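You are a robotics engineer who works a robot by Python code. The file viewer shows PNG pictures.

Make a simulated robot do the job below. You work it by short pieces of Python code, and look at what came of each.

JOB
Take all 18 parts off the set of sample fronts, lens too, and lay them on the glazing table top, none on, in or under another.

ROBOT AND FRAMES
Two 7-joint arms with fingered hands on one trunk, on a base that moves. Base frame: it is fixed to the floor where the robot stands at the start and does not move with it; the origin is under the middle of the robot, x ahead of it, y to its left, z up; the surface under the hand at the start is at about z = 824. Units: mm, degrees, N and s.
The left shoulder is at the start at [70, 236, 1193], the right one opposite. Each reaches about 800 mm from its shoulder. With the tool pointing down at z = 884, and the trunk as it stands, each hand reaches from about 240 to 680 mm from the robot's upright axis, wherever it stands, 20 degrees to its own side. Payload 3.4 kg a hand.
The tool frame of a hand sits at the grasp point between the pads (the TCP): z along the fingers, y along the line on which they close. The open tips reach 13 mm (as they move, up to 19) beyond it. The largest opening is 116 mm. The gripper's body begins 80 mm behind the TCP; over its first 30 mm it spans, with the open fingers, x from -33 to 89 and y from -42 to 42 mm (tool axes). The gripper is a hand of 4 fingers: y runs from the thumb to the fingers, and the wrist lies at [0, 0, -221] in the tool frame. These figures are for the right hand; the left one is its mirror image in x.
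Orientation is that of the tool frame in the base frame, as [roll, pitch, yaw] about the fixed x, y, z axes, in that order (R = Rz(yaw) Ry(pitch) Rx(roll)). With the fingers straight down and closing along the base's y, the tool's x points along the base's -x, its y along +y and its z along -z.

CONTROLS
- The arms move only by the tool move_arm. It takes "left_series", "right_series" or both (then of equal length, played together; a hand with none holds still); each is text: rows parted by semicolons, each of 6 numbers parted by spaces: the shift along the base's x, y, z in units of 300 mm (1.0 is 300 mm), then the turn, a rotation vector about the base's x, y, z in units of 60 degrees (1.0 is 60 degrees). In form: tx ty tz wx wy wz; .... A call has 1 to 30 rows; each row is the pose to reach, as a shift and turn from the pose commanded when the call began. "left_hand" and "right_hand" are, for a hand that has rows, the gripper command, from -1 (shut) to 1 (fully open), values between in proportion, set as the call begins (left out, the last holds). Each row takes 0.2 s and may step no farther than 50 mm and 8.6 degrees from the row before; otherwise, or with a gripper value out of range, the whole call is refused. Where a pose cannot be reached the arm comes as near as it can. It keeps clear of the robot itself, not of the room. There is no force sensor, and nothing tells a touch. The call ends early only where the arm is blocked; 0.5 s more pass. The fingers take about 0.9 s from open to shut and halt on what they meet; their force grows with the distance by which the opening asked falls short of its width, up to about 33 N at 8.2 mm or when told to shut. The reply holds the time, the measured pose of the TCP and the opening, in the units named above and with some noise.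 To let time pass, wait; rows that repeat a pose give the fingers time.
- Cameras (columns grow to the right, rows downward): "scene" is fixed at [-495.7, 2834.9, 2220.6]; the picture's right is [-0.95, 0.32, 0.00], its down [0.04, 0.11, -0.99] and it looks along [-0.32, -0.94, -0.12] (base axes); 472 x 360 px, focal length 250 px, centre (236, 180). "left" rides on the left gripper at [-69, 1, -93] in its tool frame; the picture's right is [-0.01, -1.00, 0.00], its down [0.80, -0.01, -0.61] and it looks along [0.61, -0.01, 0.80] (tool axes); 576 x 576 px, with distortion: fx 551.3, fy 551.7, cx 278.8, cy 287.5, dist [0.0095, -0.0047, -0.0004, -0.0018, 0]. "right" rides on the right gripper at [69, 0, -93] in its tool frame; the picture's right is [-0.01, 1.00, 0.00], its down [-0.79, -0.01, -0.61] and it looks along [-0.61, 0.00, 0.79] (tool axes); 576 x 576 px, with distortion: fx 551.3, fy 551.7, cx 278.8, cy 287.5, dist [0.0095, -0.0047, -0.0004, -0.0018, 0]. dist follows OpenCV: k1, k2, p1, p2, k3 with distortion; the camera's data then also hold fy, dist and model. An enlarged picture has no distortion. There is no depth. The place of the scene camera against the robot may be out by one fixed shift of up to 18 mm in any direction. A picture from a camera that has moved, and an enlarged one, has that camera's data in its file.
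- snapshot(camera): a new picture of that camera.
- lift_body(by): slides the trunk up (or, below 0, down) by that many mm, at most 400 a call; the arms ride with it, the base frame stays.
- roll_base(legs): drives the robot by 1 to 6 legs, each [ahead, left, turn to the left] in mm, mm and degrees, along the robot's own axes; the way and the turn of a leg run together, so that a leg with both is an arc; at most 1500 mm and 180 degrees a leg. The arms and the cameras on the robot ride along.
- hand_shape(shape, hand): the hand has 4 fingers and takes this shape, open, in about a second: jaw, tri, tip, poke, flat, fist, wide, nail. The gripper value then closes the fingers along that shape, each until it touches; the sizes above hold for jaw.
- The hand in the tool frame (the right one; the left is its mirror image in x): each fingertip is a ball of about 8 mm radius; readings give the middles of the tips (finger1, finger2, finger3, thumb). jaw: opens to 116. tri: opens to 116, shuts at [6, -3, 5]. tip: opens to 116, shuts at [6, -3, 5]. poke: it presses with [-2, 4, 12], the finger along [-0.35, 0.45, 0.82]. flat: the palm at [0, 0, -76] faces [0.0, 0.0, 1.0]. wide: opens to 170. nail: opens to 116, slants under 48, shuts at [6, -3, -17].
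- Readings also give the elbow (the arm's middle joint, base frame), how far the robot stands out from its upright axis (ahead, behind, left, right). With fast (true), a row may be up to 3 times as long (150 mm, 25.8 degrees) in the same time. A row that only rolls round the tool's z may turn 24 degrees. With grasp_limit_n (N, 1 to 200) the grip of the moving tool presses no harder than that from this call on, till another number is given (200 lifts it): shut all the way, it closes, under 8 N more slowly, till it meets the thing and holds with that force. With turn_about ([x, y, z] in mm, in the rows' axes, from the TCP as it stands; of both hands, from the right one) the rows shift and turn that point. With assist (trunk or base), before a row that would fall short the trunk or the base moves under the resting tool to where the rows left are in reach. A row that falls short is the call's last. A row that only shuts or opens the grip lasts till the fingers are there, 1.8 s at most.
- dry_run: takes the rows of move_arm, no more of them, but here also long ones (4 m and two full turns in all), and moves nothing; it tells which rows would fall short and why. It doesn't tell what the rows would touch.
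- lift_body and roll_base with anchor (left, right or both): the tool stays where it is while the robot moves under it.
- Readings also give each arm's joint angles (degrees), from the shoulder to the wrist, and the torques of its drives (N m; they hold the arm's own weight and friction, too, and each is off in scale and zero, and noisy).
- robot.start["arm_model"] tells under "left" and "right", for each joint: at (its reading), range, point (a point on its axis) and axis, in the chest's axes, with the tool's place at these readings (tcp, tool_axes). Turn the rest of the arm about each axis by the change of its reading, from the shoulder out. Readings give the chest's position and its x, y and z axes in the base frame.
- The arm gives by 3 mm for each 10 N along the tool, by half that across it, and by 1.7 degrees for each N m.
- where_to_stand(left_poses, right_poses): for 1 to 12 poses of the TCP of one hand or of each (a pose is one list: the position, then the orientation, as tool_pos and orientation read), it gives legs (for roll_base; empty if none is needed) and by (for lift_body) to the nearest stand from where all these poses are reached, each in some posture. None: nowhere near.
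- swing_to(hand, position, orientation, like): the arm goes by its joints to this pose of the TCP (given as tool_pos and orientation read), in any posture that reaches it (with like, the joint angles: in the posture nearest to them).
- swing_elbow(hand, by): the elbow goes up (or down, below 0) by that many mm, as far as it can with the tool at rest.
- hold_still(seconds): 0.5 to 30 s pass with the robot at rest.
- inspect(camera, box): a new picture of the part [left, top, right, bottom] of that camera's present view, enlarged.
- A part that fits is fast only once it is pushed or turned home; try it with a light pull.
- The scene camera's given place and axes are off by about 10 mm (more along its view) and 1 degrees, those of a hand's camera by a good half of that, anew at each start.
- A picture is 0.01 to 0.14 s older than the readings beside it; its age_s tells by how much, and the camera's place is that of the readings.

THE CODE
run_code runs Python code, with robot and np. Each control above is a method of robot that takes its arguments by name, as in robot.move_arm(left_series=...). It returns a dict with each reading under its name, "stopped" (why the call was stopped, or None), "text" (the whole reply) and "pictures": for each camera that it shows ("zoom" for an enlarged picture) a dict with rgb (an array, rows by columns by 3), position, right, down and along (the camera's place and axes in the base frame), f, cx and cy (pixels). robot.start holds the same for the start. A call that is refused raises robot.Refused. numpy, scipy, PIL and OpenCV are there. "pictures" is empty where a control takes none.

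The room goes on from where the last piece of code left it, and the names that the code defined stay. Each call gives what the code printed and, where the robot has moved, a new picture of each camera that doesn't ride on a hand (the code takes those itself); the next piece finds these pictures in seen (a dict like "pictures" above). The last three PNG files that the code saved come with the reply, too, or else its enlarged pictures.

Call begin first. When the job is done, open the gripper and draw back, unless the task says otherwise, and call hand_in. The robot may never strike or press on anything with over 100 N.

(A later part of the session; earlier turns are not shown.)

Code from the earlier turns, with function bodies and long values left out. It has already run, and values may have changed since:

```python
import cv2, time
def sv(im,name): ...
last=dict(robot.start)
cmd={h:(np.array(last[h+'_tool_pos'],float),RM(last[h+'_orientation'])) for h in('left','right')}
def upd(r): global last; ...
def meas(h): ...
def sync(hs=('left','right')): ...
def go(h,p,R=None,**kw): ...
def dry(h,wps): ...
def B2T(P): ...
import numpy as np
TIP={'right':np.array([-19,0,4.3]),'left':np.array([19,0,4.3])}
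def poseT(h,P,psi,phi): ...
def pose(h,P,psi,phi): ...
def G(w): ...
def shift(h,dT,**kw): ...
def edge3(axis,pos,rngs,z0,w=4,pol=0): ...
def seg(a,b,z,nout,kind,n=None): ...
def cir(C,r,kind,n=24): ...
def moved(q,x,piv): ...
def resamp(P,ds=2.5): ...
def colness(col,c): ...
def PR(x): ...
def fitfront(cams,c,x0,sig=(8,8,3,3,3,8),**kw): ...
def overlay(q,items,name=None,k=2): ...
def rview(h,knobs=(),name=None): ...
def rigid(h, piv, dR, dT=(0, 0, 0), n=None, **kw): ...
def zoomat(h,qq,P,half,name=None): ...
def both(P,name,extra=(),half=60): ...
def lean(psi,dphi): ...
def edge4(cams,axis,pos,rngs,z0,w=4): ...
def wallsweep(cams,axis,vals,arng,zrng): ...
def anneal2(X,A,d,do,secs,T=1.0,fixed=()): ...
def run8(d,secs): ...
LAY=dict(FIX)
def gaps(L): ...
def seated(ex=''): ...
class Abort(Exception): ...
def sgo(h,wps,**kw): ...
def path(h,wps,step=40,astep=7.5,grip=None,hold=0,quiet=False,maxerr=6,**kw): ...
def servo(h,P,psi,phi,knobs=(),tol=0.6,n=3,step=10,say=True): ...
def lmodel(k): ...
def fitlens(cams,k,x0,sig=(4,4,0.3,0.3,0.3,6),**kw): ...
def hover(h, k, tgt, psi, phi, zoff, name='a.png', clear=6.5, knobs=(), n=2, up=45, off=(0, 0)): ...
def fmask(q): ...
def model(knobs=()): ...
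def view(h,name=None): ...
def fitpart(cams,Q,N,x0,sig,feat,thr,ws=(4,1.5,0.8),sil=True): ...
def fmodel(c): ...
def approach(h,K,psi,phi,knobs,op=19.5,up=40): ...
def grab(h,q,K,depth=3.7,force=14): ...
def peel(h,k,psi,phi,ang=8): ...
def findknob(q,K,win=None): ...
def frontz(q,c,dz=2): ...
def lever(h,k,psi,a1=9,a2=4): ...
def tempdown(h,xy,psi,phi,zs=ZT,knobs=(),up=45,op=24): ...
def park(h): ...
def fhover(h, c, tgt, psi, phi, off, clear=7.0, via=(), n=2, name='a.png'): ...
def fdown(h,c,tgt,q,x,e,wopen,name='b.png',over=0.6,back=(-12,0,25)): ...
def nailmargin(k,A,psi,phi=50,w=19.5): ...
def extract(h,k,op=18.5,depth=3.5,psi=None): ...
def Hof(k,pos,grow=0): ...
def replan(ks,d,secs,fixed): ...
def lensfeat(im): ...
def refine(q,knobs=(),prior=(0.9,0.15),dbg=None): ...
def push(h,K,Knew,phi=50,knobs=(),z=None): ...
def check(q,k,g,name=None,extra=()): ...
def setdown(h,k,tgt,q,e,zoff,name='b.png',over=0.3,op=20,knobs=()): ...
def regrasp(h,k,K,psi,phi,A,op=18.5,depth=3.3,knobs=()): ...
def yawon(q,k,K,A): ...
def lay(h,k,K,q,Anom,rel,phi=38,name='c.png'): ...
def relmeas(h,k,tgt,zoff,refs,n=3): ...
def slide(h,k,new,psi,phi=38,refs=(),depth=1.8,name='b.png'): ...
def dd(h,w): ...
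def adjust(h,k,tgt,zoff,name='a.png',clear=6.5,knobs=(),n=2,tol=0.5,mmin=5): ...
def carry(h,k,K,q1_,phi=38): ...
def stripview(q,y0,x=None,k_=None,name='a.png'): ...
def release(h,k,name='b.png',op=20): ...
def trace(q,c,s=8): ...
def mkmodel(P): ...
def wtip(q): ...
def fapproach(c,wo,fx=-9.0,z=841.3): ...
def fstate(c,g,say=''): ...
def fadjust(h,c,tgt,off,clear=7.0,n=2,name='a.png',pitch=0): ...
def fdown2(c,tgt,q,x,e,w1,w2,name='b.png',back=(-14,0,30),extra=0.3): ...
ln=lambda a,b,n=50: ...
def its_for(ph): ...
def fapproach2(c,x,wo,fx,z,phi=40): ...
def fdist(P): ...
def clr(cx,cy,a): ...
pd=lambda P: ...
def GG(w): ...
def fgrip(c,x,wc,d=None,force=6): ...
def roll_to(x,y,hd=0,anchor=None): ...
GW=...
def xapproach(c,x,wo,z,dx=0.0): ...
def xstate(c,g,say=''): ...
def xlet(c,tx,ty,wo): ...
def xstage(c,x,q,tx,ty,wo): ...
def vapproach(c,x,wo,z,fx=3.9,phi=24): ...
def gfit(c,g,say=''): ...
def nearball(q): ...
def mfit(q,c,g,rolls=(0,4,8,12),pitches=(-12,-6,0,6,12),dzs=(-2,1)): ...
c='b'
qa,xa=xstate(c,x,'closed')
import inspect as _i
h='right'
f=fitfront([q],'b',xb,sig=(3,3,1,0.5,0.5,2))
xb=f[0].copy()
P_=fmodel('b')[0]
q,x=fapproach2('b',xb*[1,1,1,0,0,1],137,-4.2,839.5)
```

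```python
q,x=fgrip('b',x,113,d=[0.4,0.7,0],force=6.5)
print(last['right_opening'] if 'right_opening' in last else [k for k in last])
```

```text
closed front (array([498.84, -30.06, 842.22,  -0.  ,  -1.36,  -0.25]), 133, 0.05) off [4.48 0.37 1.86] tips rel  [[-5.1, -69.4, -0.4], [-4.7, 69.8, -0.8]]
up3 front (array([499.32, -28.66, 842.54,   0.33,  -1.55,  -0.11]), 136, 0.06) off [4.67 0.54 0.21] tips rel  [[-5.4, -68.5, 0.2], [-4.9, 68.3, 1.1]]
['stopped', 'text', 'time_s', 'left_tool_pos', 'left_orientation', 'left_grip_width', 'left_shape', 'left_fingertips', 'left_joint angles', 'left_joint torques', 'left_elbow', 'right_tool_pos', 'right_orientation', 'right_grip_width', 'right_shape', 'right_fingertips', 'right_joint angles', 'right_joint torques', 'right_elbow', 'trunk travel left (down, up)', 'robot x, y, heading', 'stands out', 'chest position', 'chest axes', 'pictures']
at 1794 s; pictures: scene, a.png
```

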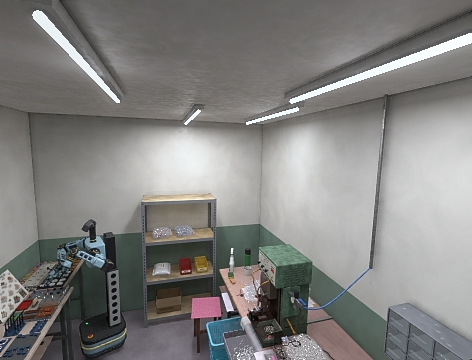

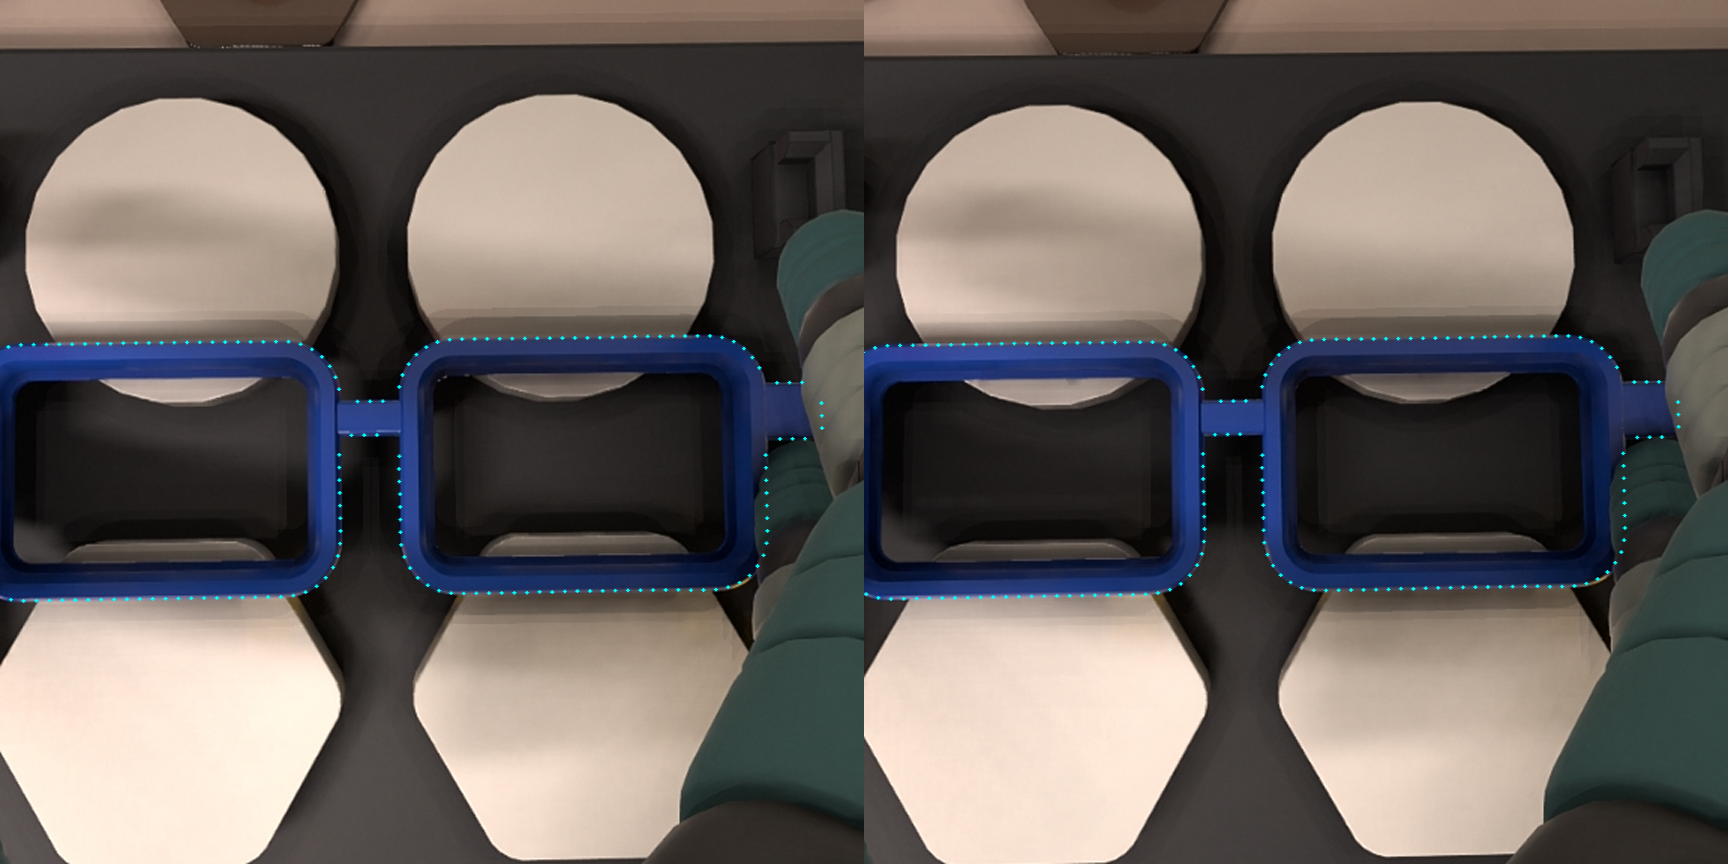

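```python
go(h,cmd[h][0],hold=4,quiet=True); q,x=fstate('b',x,'wait'); print(q['pinch'],last['right_grip_width'])
overlay(q,[(fmodel('b')[0],x)],'a.png',k=1.5)
```

```text
wait front (array([499.32, -28.42, 842.33,   0.23,  -1.92,  -0.12]), 137, 0.07) off [ 4.75  0.8  -0.21] tips rel  [[-5.4, -68.8, 0.7], [-5.2, 67.7, 0.3]]
[494.57 -29.21 842.54] 115.9
at 1796 s; pictures: scene, a.png
```

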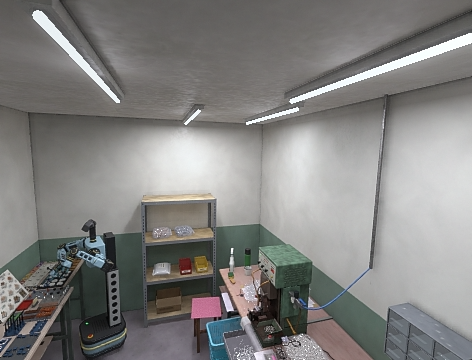

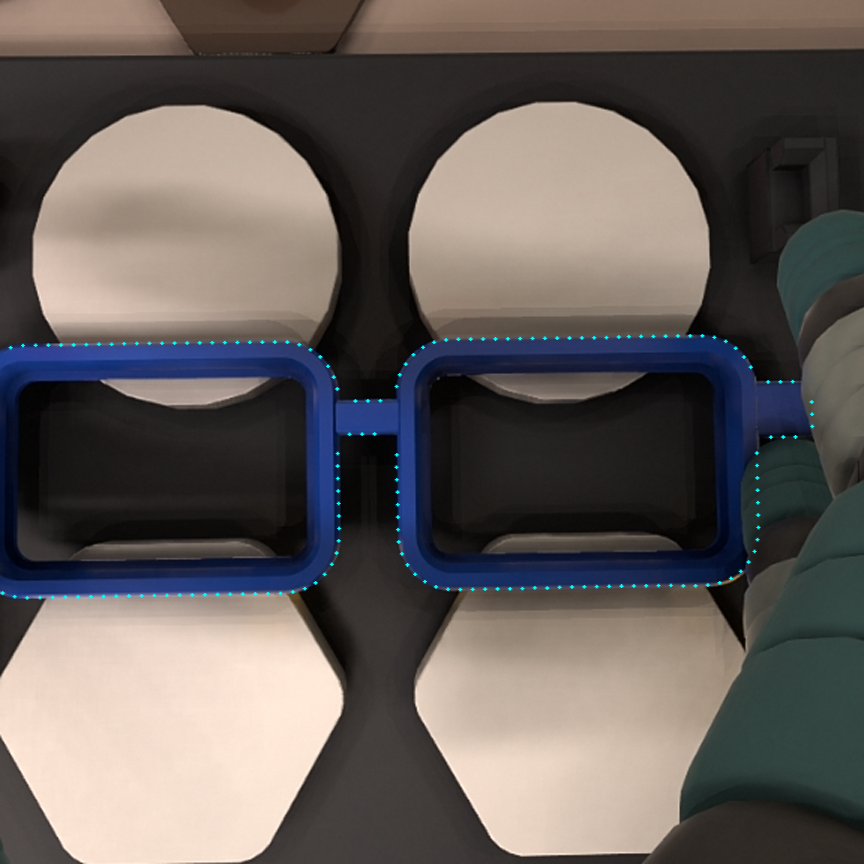

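```python
go(h,cmd[h][0],grip=GW(126),hold=1,quiet=True); go(h,cmd[h][0],grip=GW(134),hold=1,quiet=True)
q,x=fstate('b',x,'open'); print(q['pinch'],wtip(q))
aim=np.r_[x[0]-4.4,x[1],836.6]; e=aim-q['pinch']; print(e)
shift(h,e,step=2,hold=1); q,x=fstate('b',x,'lower'); print(q['pinch'],wtip(q),q['fit'][:2])
overlay(q,[(fmodel('b')[0],x)],'a.png',k=1.5)
```

```text
open front (array([498.49, -28.59, 843.23,   0.07,  -0.76,  -0.07]), 139, 0.05) off [3.84 0.71 0.91] tips rel  [[-5.6, -69.5, 0.8], [-4.8, 69.3, 1.2]]
[494.64 -29.29 842.32] [[492.76 -98.08 844.01]
 [493.73  40.71 844.43]]
[-0.55  0.7  -5.72]
lower front (array([498.57, -28.02, 842.39,  -0.08,  -0.65,  -0.33]), 147, 0.05) off [3.75 0.29 5.12] tips rel  [[-6.7, -74.4, -1.3], [-6.1, 75.2, -1.1]]
[494.81 -28.28 837.27] [[ 491.43 -102.36  841.04]
 [ 492.91   47.24  841.33]] (29, 0.0762482004646632)
at 1801 s; pictures: scene, a.png
```

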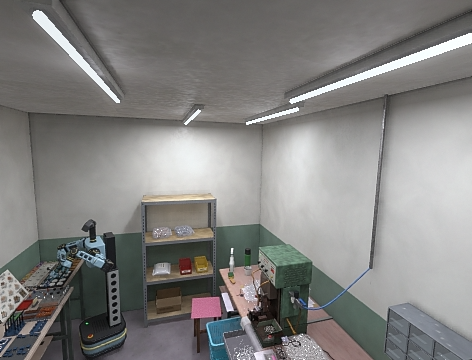

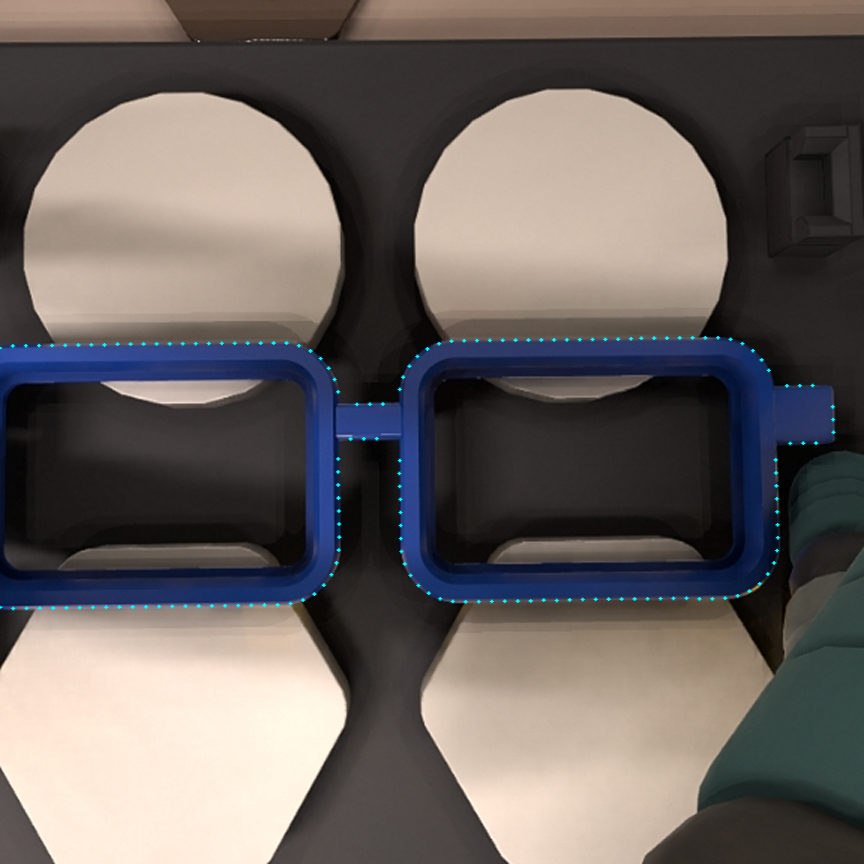

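```python
q,x=fgrip('b',x,115,d=[0,-0.3,-0.3],force=6); print(q['pinch'],last['right_grip_width'],wtip(q))
```

```text
closed front (array([499.21, -28.87, 841.95,  -0.29,  -2.03,  -0.52]), 135, 0.05) off [6.1  0.45 3.7 ] tips rel  [[-6.3, -71.2, -2.7], [-7.6, 70.4, -2.8]]
up3 front (array([501.43, -29.28, 841.08,  -0.  ,  -2.12,  -0.49]), 135, 0.06) off [ 5.98 -0.02  2.45] tips rel  [[-6.8, -69.9, -1.1], [-7.9, 68.9, -1.7]]
[495.46 -29.2  838.63] 117.1 [[493.98 -99.09 839.96]
 [494.12  39.71 839.39]]
at 1806 s; pictures: scene, a.png
```

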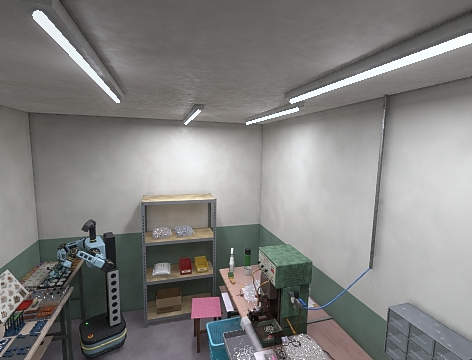

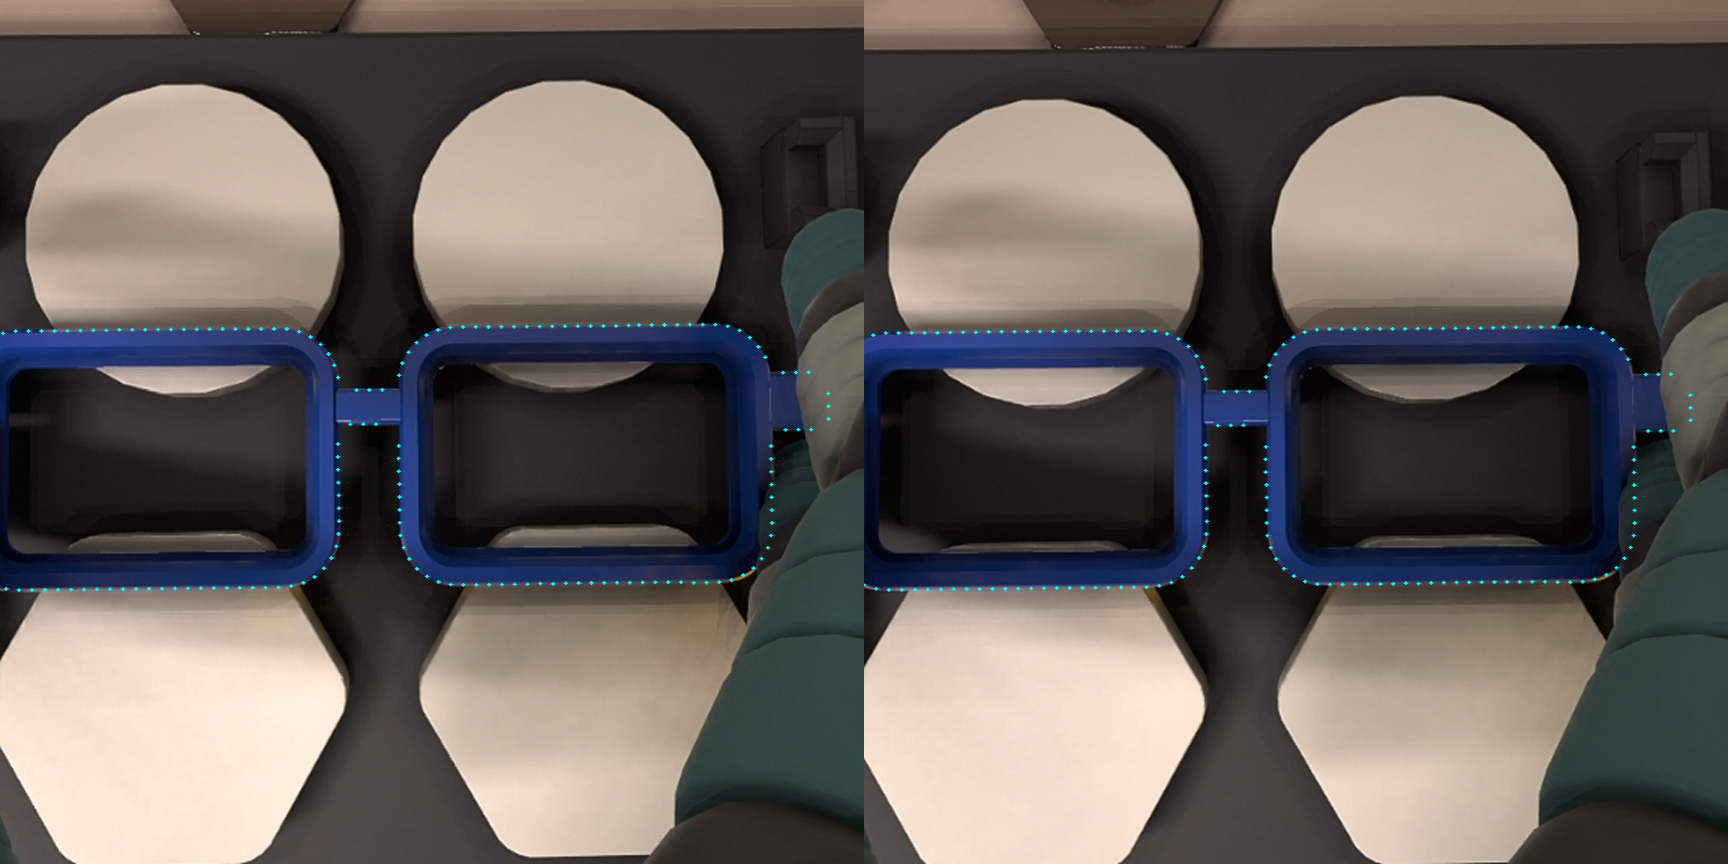

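```python
shift(h,[0,0,4],step=2,hold=1); q,x=fstate('b',x+[0,0,2,0,0,0],'up7'); print(q['pinch'],last['right_grip_width'],last['right_fingertips'])
overlay(q,[(fmodel('b')[0],x)],'a.png',k=1.5)
```

```text
up7 front (array([500.62, -29.07, 844.37,   0.56,  -0.84,  -0.33]), 136, 0.05) off [6.11 0.23 0.21] tips rel  [[-7.3, -68.6, 1.0], [-6.7, 67.2, 0.9]]
[494.51 -29.27 844.16] 117.0 [[19.3, 66.1, 5.3], [-19.3, 68.4, 2.7], [-18.6, -67.4, 3.0], [17.9, -65.6, 4.9]]
at 1808 s; pictures: scene, a.png
```

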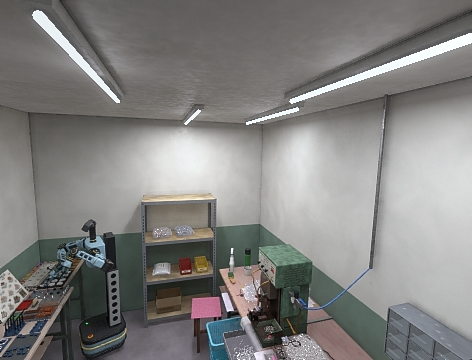

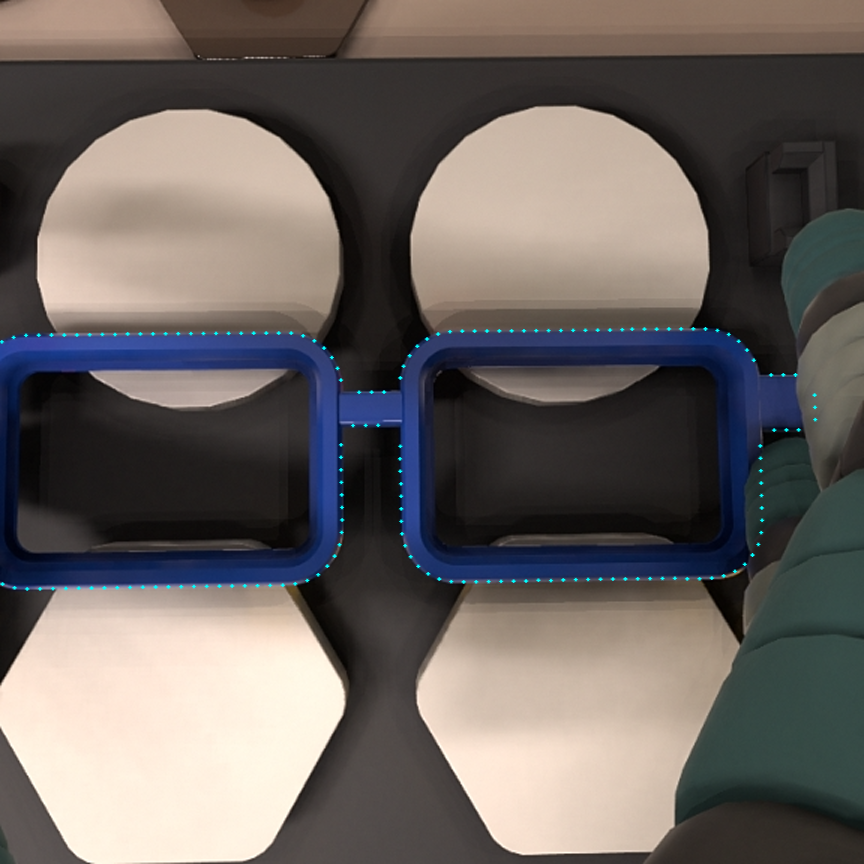

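```python
shift(h,[0,0,-2.5],step=2.5); go(h,cmd[h][0],grip=GW(128),hold=1,quiet=True); go(h,cmd[h][0],grip=GW(140),hold=1,quiet=True)
shift(h,[0,0,15],step=5); shift(h,[-5,0,45],step=15)
q=rview(h); f=fitfront([q],'b',x*[1,1,0,0,0,1]+[0,0,841.6,0,0,0],sig=(3,3,1,0.5,0.5,2)); print(f); xb=f[0].copy()
overlay(q,[(fmodel('b')[0],f[0])],'a.png',k=1.5)
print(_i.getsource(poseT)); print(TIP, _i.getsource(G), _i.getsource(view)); 
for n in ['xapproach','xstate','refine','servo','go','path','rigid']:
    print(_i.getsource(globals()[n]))
```

```text
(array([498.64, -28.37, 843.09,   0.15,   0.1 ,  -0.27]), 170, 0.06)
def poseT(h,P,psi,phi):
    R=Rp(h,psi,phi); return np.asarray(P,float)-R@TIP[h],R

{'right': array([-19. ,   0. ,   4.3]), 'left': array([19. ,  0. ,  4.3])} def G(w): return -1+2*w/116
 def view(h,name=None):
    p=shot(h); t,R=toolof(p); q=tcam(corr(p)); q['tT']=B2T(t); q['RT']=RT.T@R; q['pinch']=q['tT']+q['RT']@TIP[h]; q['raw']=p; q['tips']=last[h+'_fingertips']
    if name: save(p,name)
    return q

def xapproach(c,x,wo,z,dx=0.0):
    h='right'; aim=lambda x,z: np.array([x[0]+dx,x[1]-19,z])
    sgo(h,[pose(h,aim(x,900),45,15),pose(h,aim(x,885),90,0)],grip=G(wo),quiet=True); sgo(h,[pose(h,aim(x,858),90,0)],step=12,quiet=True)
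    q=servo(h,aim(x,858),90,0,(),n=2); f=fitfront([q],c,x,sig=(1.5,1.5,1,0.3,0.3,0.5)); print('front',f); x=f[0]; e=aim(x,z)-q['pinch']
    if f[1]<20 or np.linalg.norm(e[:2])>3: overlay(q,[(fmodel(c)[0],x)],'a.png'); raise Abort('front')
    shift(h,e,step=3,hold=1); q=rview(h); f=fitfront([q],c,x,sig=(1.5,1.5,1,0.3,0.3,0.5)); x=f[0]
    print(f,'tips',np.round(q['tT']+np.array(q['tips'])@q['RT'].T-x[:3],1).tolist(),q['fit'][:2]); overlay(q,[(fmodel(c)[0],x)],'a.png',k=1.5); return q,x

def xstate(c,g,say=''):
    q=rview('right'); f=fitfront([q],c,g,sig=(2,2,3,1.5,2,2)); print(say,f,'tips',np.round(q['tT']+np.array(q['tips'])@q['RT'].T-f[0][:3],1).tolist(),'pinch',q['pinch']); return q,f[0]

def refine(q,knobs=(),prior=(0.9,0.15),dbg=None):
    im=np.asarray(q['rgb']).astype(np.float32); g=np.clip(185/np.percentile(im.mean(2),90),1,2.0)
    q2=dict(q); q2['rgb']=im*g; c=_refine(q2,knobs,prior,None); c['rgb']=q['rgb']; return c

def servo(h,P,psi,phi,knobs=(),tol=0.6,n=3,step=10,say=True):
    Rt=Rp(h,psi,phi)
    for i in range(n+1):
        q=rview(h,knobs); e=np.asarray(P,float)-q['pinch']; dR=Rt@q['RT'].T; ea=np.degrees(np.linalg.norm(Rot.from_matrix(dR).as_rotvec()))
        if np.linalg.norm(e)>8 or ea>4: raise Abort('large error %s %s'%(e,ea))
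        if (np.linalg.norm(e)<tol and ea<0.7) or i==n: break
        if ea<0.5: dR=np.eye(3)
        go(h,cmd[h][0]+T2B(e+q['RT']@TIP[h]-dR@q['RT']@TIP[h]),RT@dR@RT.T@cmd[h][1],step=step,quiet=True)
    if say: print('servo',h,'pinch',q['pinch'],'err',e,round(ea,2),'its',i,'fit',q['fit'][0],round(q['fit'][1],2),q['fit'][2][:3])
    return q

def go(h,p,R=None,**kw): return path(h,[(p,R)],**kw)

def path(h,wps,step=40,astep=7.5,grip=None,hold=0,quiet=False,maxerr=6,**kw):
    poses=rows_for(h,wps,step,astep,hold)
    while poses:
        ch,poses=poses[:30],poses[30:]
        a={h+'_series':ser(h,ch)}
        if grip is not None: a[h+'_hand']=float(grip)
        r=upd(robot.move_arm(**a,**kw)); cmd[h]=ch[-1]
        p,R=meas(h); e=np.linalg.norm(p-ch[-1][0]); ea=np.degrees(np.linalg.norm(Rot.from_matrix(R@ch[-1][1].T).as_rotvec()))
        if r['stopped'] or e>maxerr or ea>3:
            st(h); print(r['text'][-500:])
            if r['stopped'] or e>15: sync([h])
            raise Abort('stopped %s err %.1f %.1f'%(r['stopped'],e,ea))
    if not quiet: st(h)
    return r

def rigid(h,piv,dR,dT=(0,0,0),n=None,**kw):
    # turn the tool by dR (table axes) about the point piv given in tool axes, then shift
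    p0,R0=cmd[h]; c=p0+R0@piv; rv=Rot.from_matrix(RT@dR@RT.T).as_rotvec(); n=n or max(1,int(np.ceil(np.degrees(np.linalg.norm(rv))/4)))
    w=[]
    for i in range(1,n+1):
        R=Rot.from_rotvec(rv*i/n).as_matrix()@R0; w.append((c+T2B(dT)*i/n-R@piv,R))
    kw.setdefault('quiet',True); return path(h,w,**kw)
at 1815 s; pictures: scene, a.png
```

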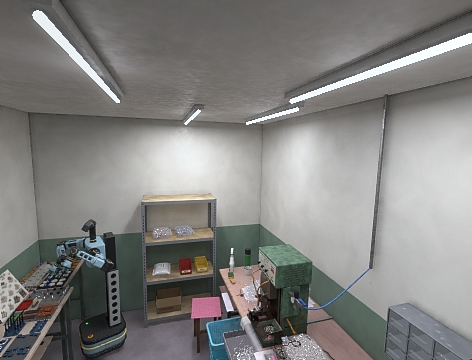

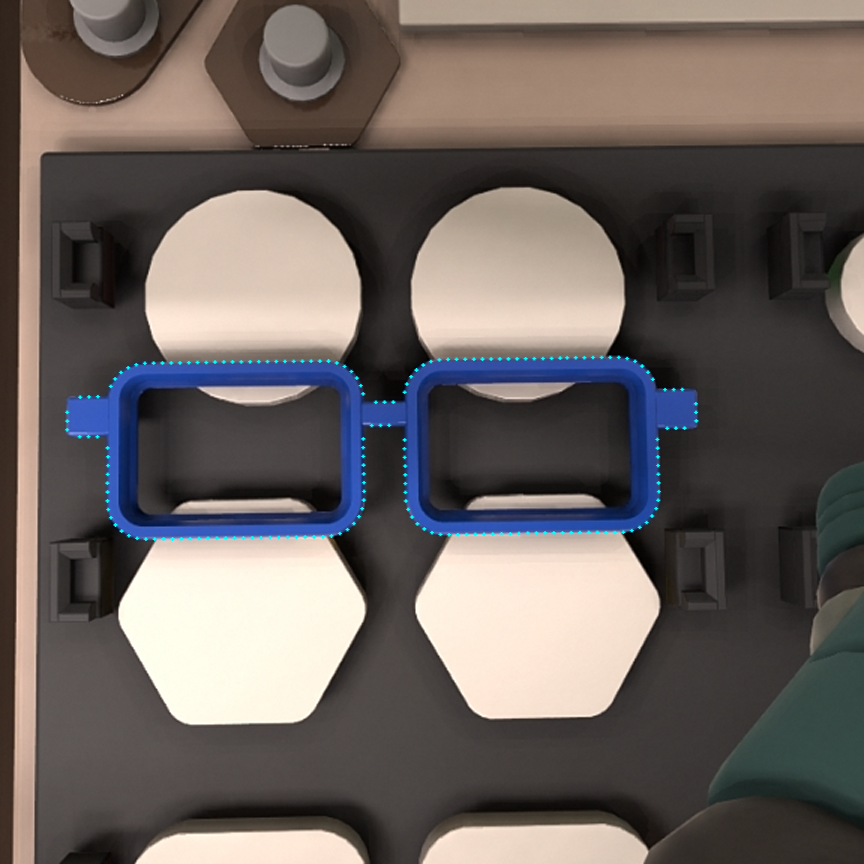

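```python
sgo(h,[pose(h,[495,-45,915],45,20),pose(h,[498.6,-49,900],90,0)],quiet=True)
upd(robot.hand_shape(shape='nail',hand='right')); sync()
ims=[]
for w in [60,48,44,40,36]:
    r=go(h,cmd[h][0],grip=G(w),hold=1,quiet=True,grasp_limit_n=20)
    print(w,last['right_grip_width'],last['right_fingertips'])
    if w in (48,40): ims.append(np.asarray(view(h)['rgb']).astype(np.uint8))
sv(cv2.resize(np.hstack(ims),None,fx=1.5,fy=1.5),'a.png')
```

```text
60 60.5 [[19.3, 38.1, -6.4], [-19.0, 38.4, -5.8], [-18.7, -37.7, -5.6], [17.8, -38.1, -6.6]]
48 48.0 [[19.2, 28.6, -13.1], [-19.1, 29.4, -14.3], [-18.9, -27.9, -14.6], [19.3, -28.8, -12.9]]
44 43.3 [[19.2, 27.0, -15.3], [-19.3, 27.0, -15.4], [-19.1, -27.0, -15.0], [19.1, -26.7, -14.7]]
40 40.1 [[19.2, 26.0, -15.8], [-19.4, 25.8, -15.5], [-19.3, -26.0, -16.7], [19.2, -25.8, -15.2]]
36 35.8 [[19.2, 24.7, -16.6], [-20.0, 24.7, -17.0], [-18.9, -25.9, -17.8], [19.2, -24.7, -16.9]]
at 1826 s; pictures: scene, a.png
```

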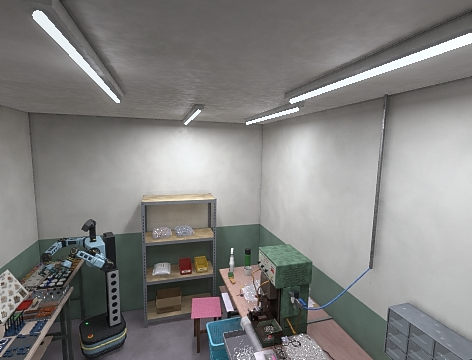

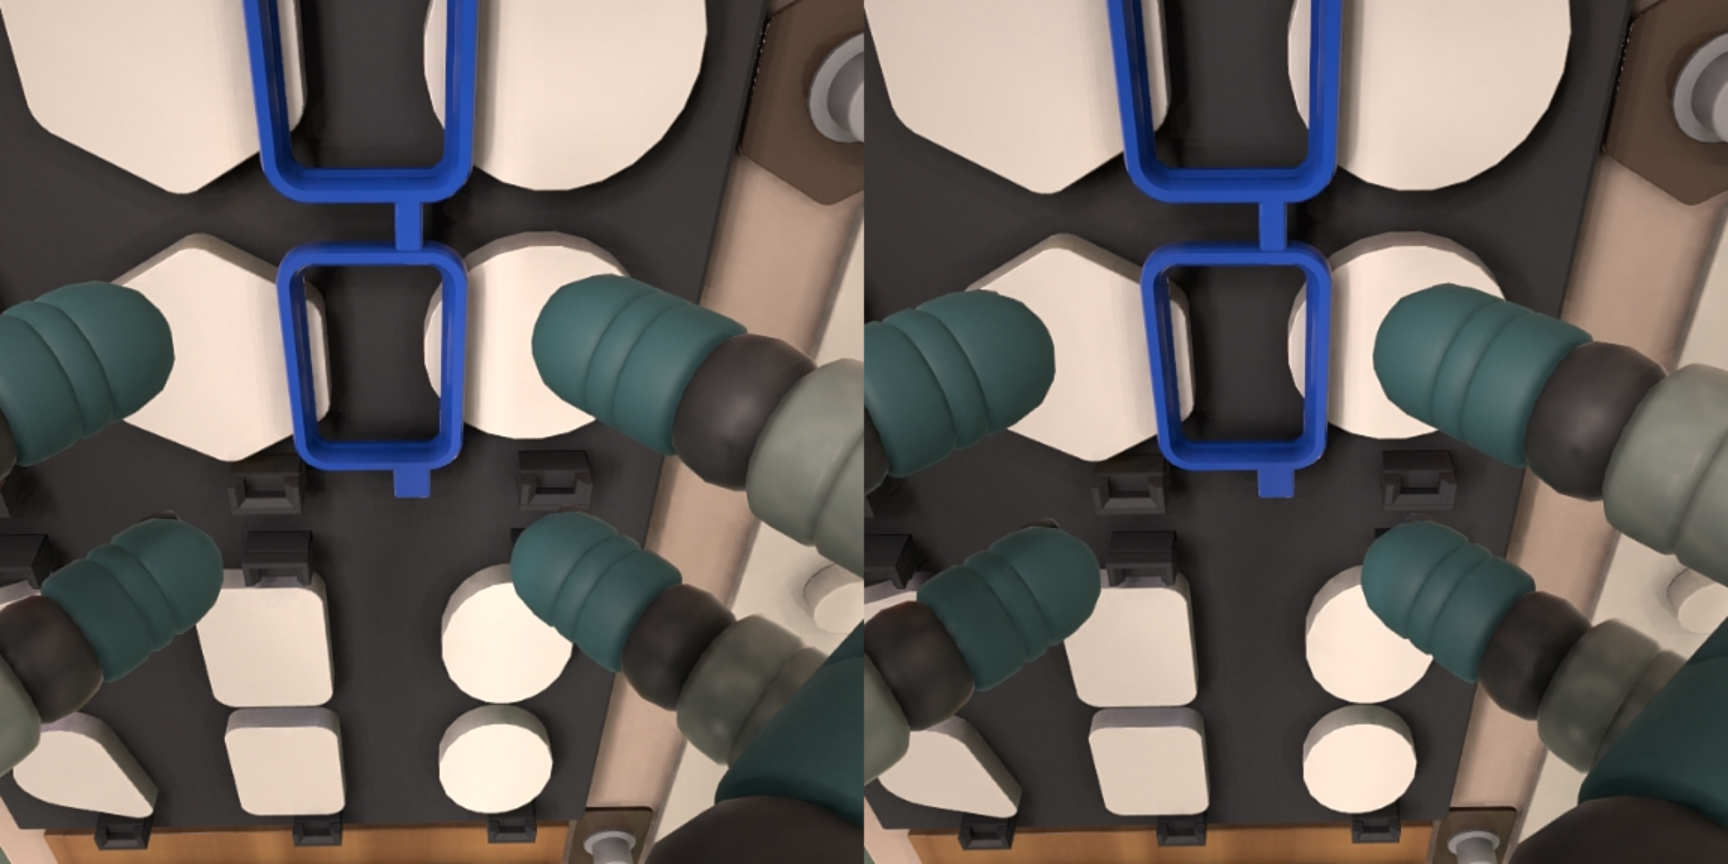

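```python
def tipsT(q): return q['tT']+np.array(q['tips'])@q['RT'].T
go(h,cmd[h][0],grip=G(56),hold=1,quiet=True); go(h,cmd[h][0],grip=G(51),hold=1,quiet=True); print(last['right_grip_width'],last['right_fingertips'])
aimn=lambda x,z: np.array([x[0]-0.5,x[1]-19,z])
sgo(h,[pose(h,aimn(xb,845),90,0)],step=12,quiet=True)
q=servo(h,aimn(xb,845),90,0,(),n=2); f=fitfront([q],'b',xb,sig=(1.5,1.5,1,0.3,0.3,0.5)); print(f); x=f[0]
print(np.round(tipsT(q),1)); 
e=aimn(x,835)-q['pinch']; shift(h,e,step=3,hold=1); q,x=xstate('b',x,'low'); print(np.round(tipsT(q),1),q['fit'][:2])
overlay(q,[(fmodel('b')[0],x)],'a.png',k=1.5)
```

```text
50.7 [[19.4, 28.4, -12.5], [-18.3, 27.9, -11.6], [-18.9, -28.8, -12.2], [19.0, -29.3, -12.7]]
servo right pinch [495.99 -49.02 844.45] err [2.14 1.65 0.55] 0.19 its 2 fit 0 0 [0. 0. 0.]
(array([497.78, -30.93, 841.71,  -0.3 ,   0.09,  -0.28]), 137, 0.08)
[[527.1 -11.  860.7]
 [526.8 -49.3 861. ]
 [465.  -48.8 859.4]
 [465.3 -11.  861.1]]
low (array([497.63, -31.16, 842.19,  -0.61,   0.15,  -0.23]), 137, 0.07) tips [[30.0, 19.2, 9.9], [29.7, -19.1, 10.2], [-32.1, -18.7, 8.5], [-31.8, 19.1, 10.2]] pinch [496.56 -50.02 835.76]
[[527.6 -12.  852.1]
 [527.4 -50.3 852.4]
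 [465.6 -49.8 850.6]
 [465.8 -12.  852.3]] (0, 0)
at 1833 s; pictures: scene, a.png
```

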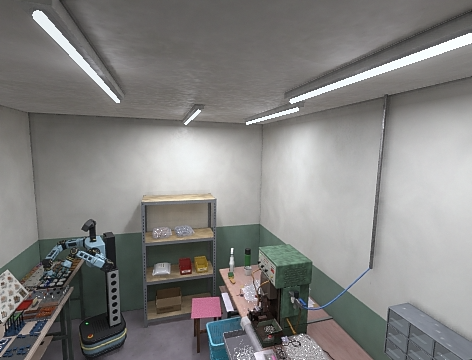

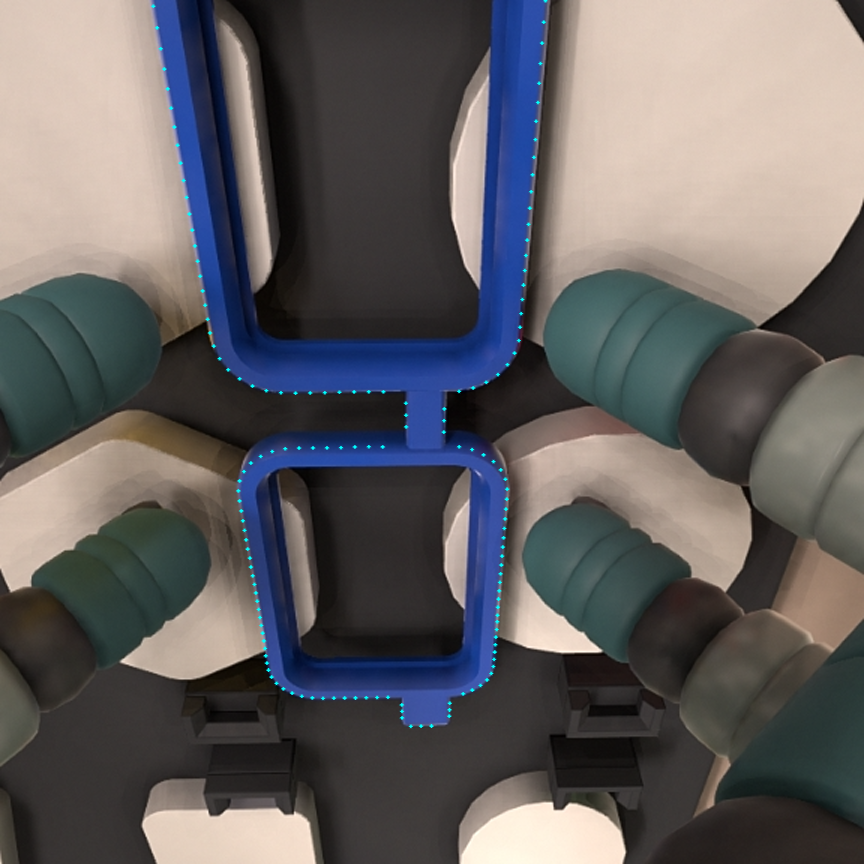

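```python
r=robot.inspect(camera='right',box=[40,270,440,470]); z=r['pictures']['zoom']; sv(np.asarray(z['rgb']).astype(np.uint8),'a.png'); print(z['rgb'].shape, last['right_fingertips'], last['right_grip_width'])
```

```text
(576, 576, 3) [[19.1, 31.0, -11.9], [-19.2, 30.8, -12.3], [-18.8, -31.0, -10.6], [19.0, -30.8, -12.2]] 50.9
at 1833 s; pictures: a.png
```

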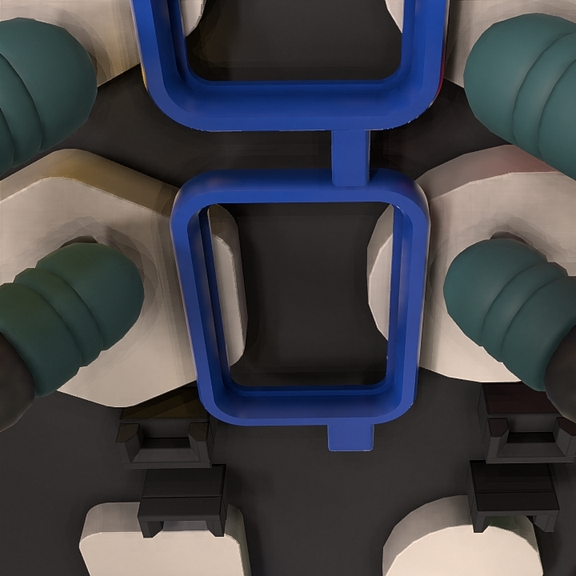

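```python
go(h,cmd[h][0],grip=G(47.5),hold=2,quiet=True); shift(h,[0.8,0,-3],step=2,hold=1)
q,x=xstate('b',x,'-3'); print(last['right_fingertips'])
for i in range(3):
    shift(h,[0,0,-1.5],step=1.5,hold=1); q,x=xstate('b',x,'step%d'%i); print('   cmd-meas z',round(cmd[h][0][2]-meas(h)[0][2],2),last['right_fingertips'])
overlay(q,[(fmodel('b')[0],x)],'a.png',k=1.5)
```

```text
-3 (array([498.2 , -30.29, 842.12,  -0.58,   0.21,  -0.3 ]), 131, 0.09) tips [[27.2, 20.7, 8.4], [27.3, -17.9, 8.4], [-28.7, -18.1, 7.8], [-27.9, 20.7, 8.4]] pinch [497.62 -47.99 832.3 ]
[[19.5, 27.7, -13.8], [-19.1, 27.9, -13.9], [-19.4, -28.1, -13.3], [19.4, -27.4, -13.8]]
step0 (array([499.06, -30.46, 841.24,  -0.68,   0.08,  -0.12]), 125, 0.07) tips [[27.6, 20.7, 6.8], [27.8, -17.9, 6.8], [-28.2, -18.2, 6.2], [-27.5, 20.6, 6.8]] pinch [498.98 -48.23 829.87]
   cmd-meas z 2.08 [[19.5, 27.7, -13.8], [-19.1, 27.9, -13.9], [-19.4, -28.1, -13.3], [19.4, -27.4, -13.8]]
step1 (array([498.63, -30.24, 842.44,  -0.61,   0.06,  -0.31]), 122, 0.07) tips [[27.6, 19.8, 5.6], [27.8, -18.8, 5.6], [-28.2, -19.0, 5.1], [-27.5, 19.8, 5.6]] pinch [498.48 -48.84 829.88]
   cmd-meas z 0.88 [[19.5, 27.7, -13.8], [-19.1, 27.9, -13.9], [-19.4, -28.1, -13.3], [19.4, -27.4, -13.8]]
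step2 (array([498.64, -30.19, 842.37,  -0.6 ,   0.07,  -0.31]), 121, 0.07) tips [[27.7, 19.8, 5.4], [27.8, -18.8, 5.4], [-28.2, -19.0, 4.9], [-27.4, 19.8, 5.5]] pinch [498.5  -48.77 829.61]
   cmd-meas z -0.42 [[19.5, 27.7, -13.8], [-19.1, 27.9, -13.9], [-19.4, -28.1, -13.3], [19.4, -27.4, -13.8]]
at 1840 s; pictures: scene, a.png
```

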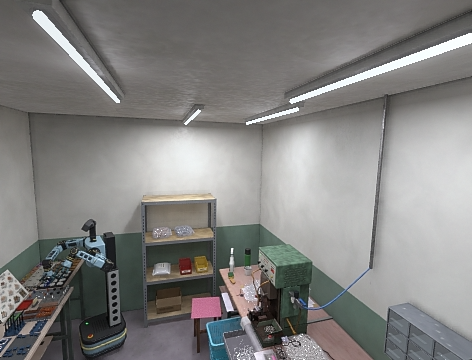

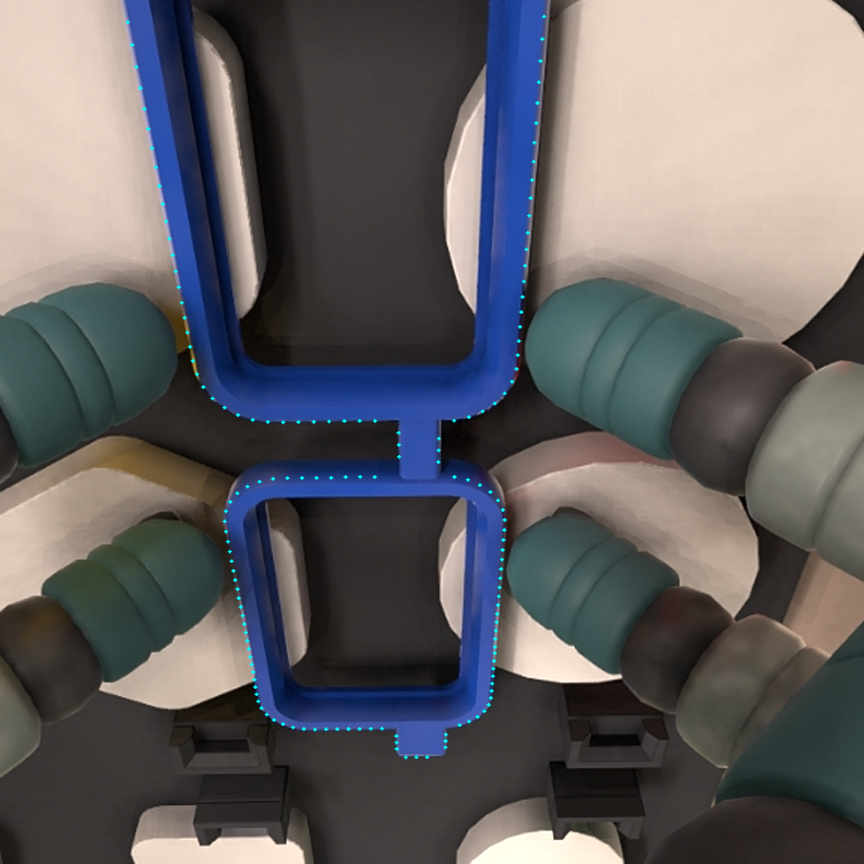

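```python
go(h,cmd[h][0],grip=-1,grasp_limit_n=5,hold=1,quiet=True); qa,xa=xstate('b',x,'closed'); print(last['right_grip_width'],last['right_fingertips'])
shift(h,[0,0,7],step=3.5,hold=1); qb,xb2=xstate('b',xa+[0,0,4,0,0,0],'up7'); print(last['right_grip_width'],last['right_fingertips'])
sv(np.hstack([overlay(qa,[(fmodel(c)[0],xa)],k=1.5),overlay(qb,[(fmodel(c)[0],xb2)],k=1.5)]),'a.png')
```

```text
closed (array([498.74, -30.11, 842.58,  -0.63,   0.09,  -0.32]), 89, 0.06) tips [[21.5, 19.4, 9.2], [22.2, -18.6, 9.5], [-22.2, -17.8, 9.6], [-21.6, 19.4, 9.4]] pinch [498.32 -48.39 829.54]
28.0 [[18.8, 21.9, -17.8], [-19.2, 22.6, -18.2], [-18.5, -21.8, -18.4], [18.7, -21.2, -18.0]]
up7 (array([498.61, -30.88, 848.07,  -1.05,   0.14,  -0.23]), 90, 0.06) tips [[22.0, 20.0, 8.1], [22.3, -18.6, 9.7], [-22.1, -17.9, 9.9], [-21.0, 19.2, 8.2]] pinch [498.27 -49.26 835.27]
27.8 [[19.4, 22.3, -16.6], [-19.2, 22.6, -18.2], [-18.5, -21.8, -18.4], [18.6, -20.7, -16.7]]
at 1842 s; pictures: scene, a.png
```

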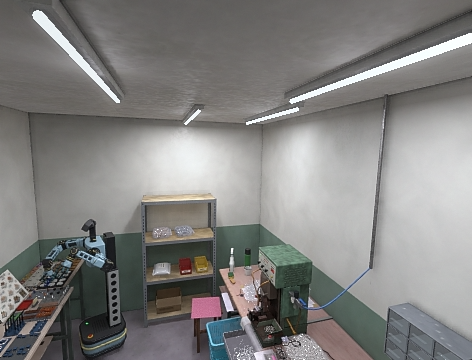

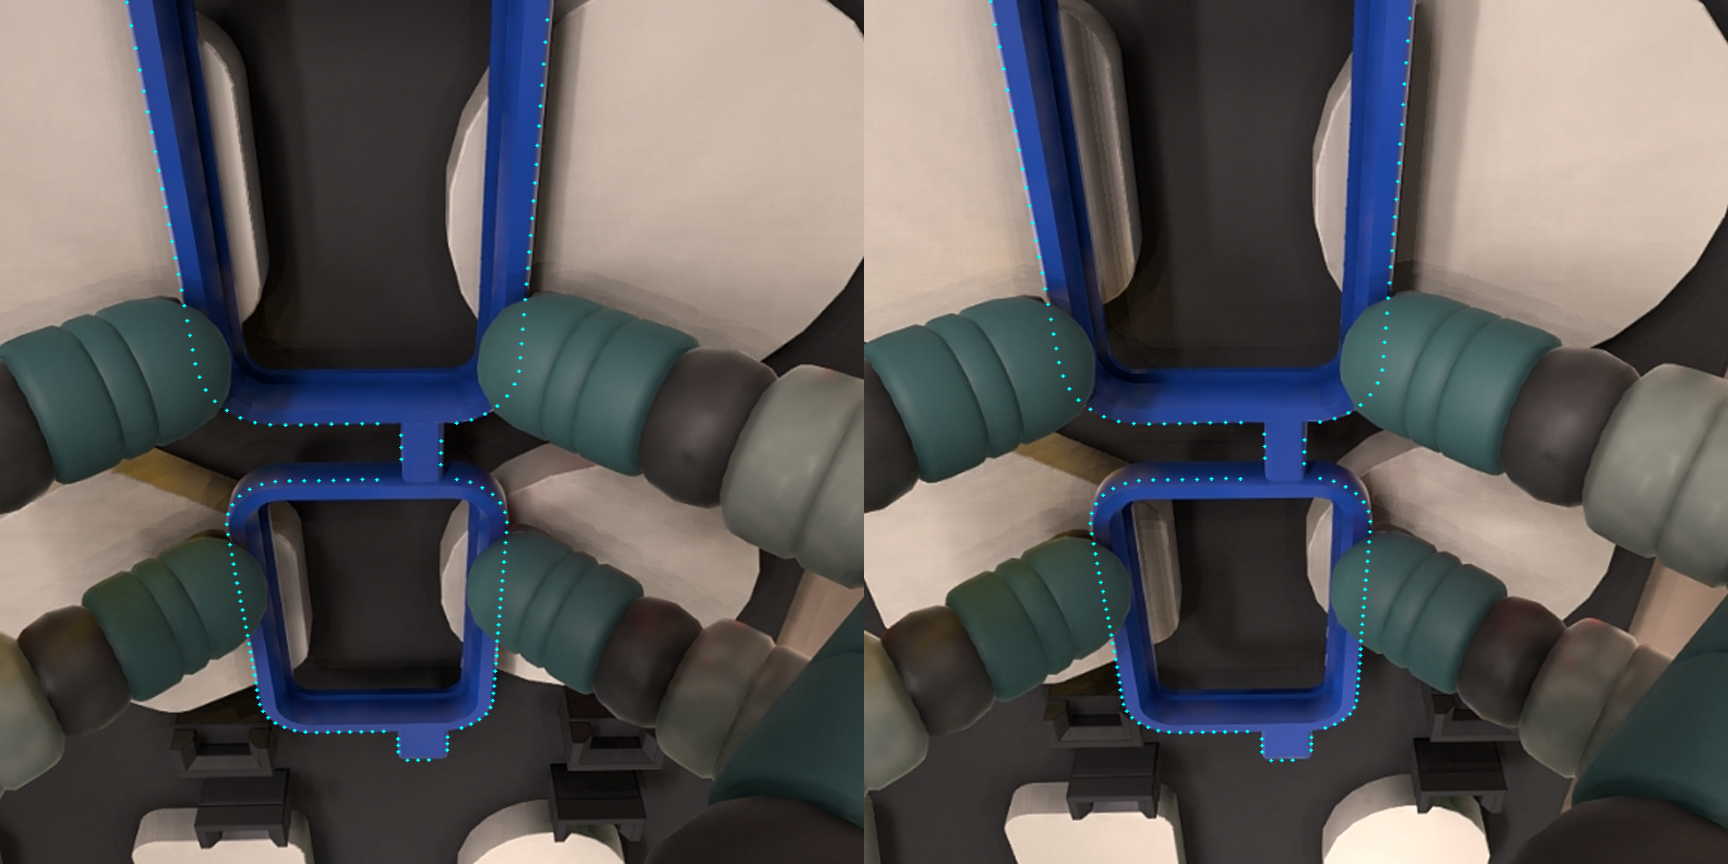

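```python
def reloff(q,x): return np.round(q['RT'].T@(x[:3]-q['tT']),2)
print(reloff(qa,xa),reloff(qb,xb2))
upd(robot.hold_still(seconds=4)); q,x=xstate('b',xb2,'held'); print(reloff(q,x),last['right_grip_width'])
overlay(q,[(fmodel(c)[0],x)],'a.png',k=1.5)
tgt=LAY['b']
for name,w in [('A',[pose(h,[560,-150,875],70,0),pose(h,[620,-350,875],30,0),pose(h,[637.5,-480,870],0,0),pose(h,[637.5,-558,850],0,0),pose(h,[637.5,-558,812],0,0)])]:
    print(name,dry(h,w)[:600])
```

```text
[-0.66  0.39 -8.66] [-0.61  0.32 -8.49]
held (array([498.51, -30.89, 847.98,  -0.82,   0.38,  -0.25]), 91, 0.06) tips [[22.1, 20.0, 8.1], [22.4, -18.6, 9.7], [-22.0, -17.9, 9.9], [-22.3, 19.9, 9.5]] pinch [498.25 -49.25 835.16]
[-0.63  0.23 -8.51] 28.3
A every row is in reach
right fingertips at the last pose, as now bent (base frame): [[646.0, -613.0, 832.0], [609.0, -611.0, 833.0], [611.0, -567.0, 833.0], [649.0, -569.0, 833.0]]
at 1847 s; pictures: scene, a.png
```

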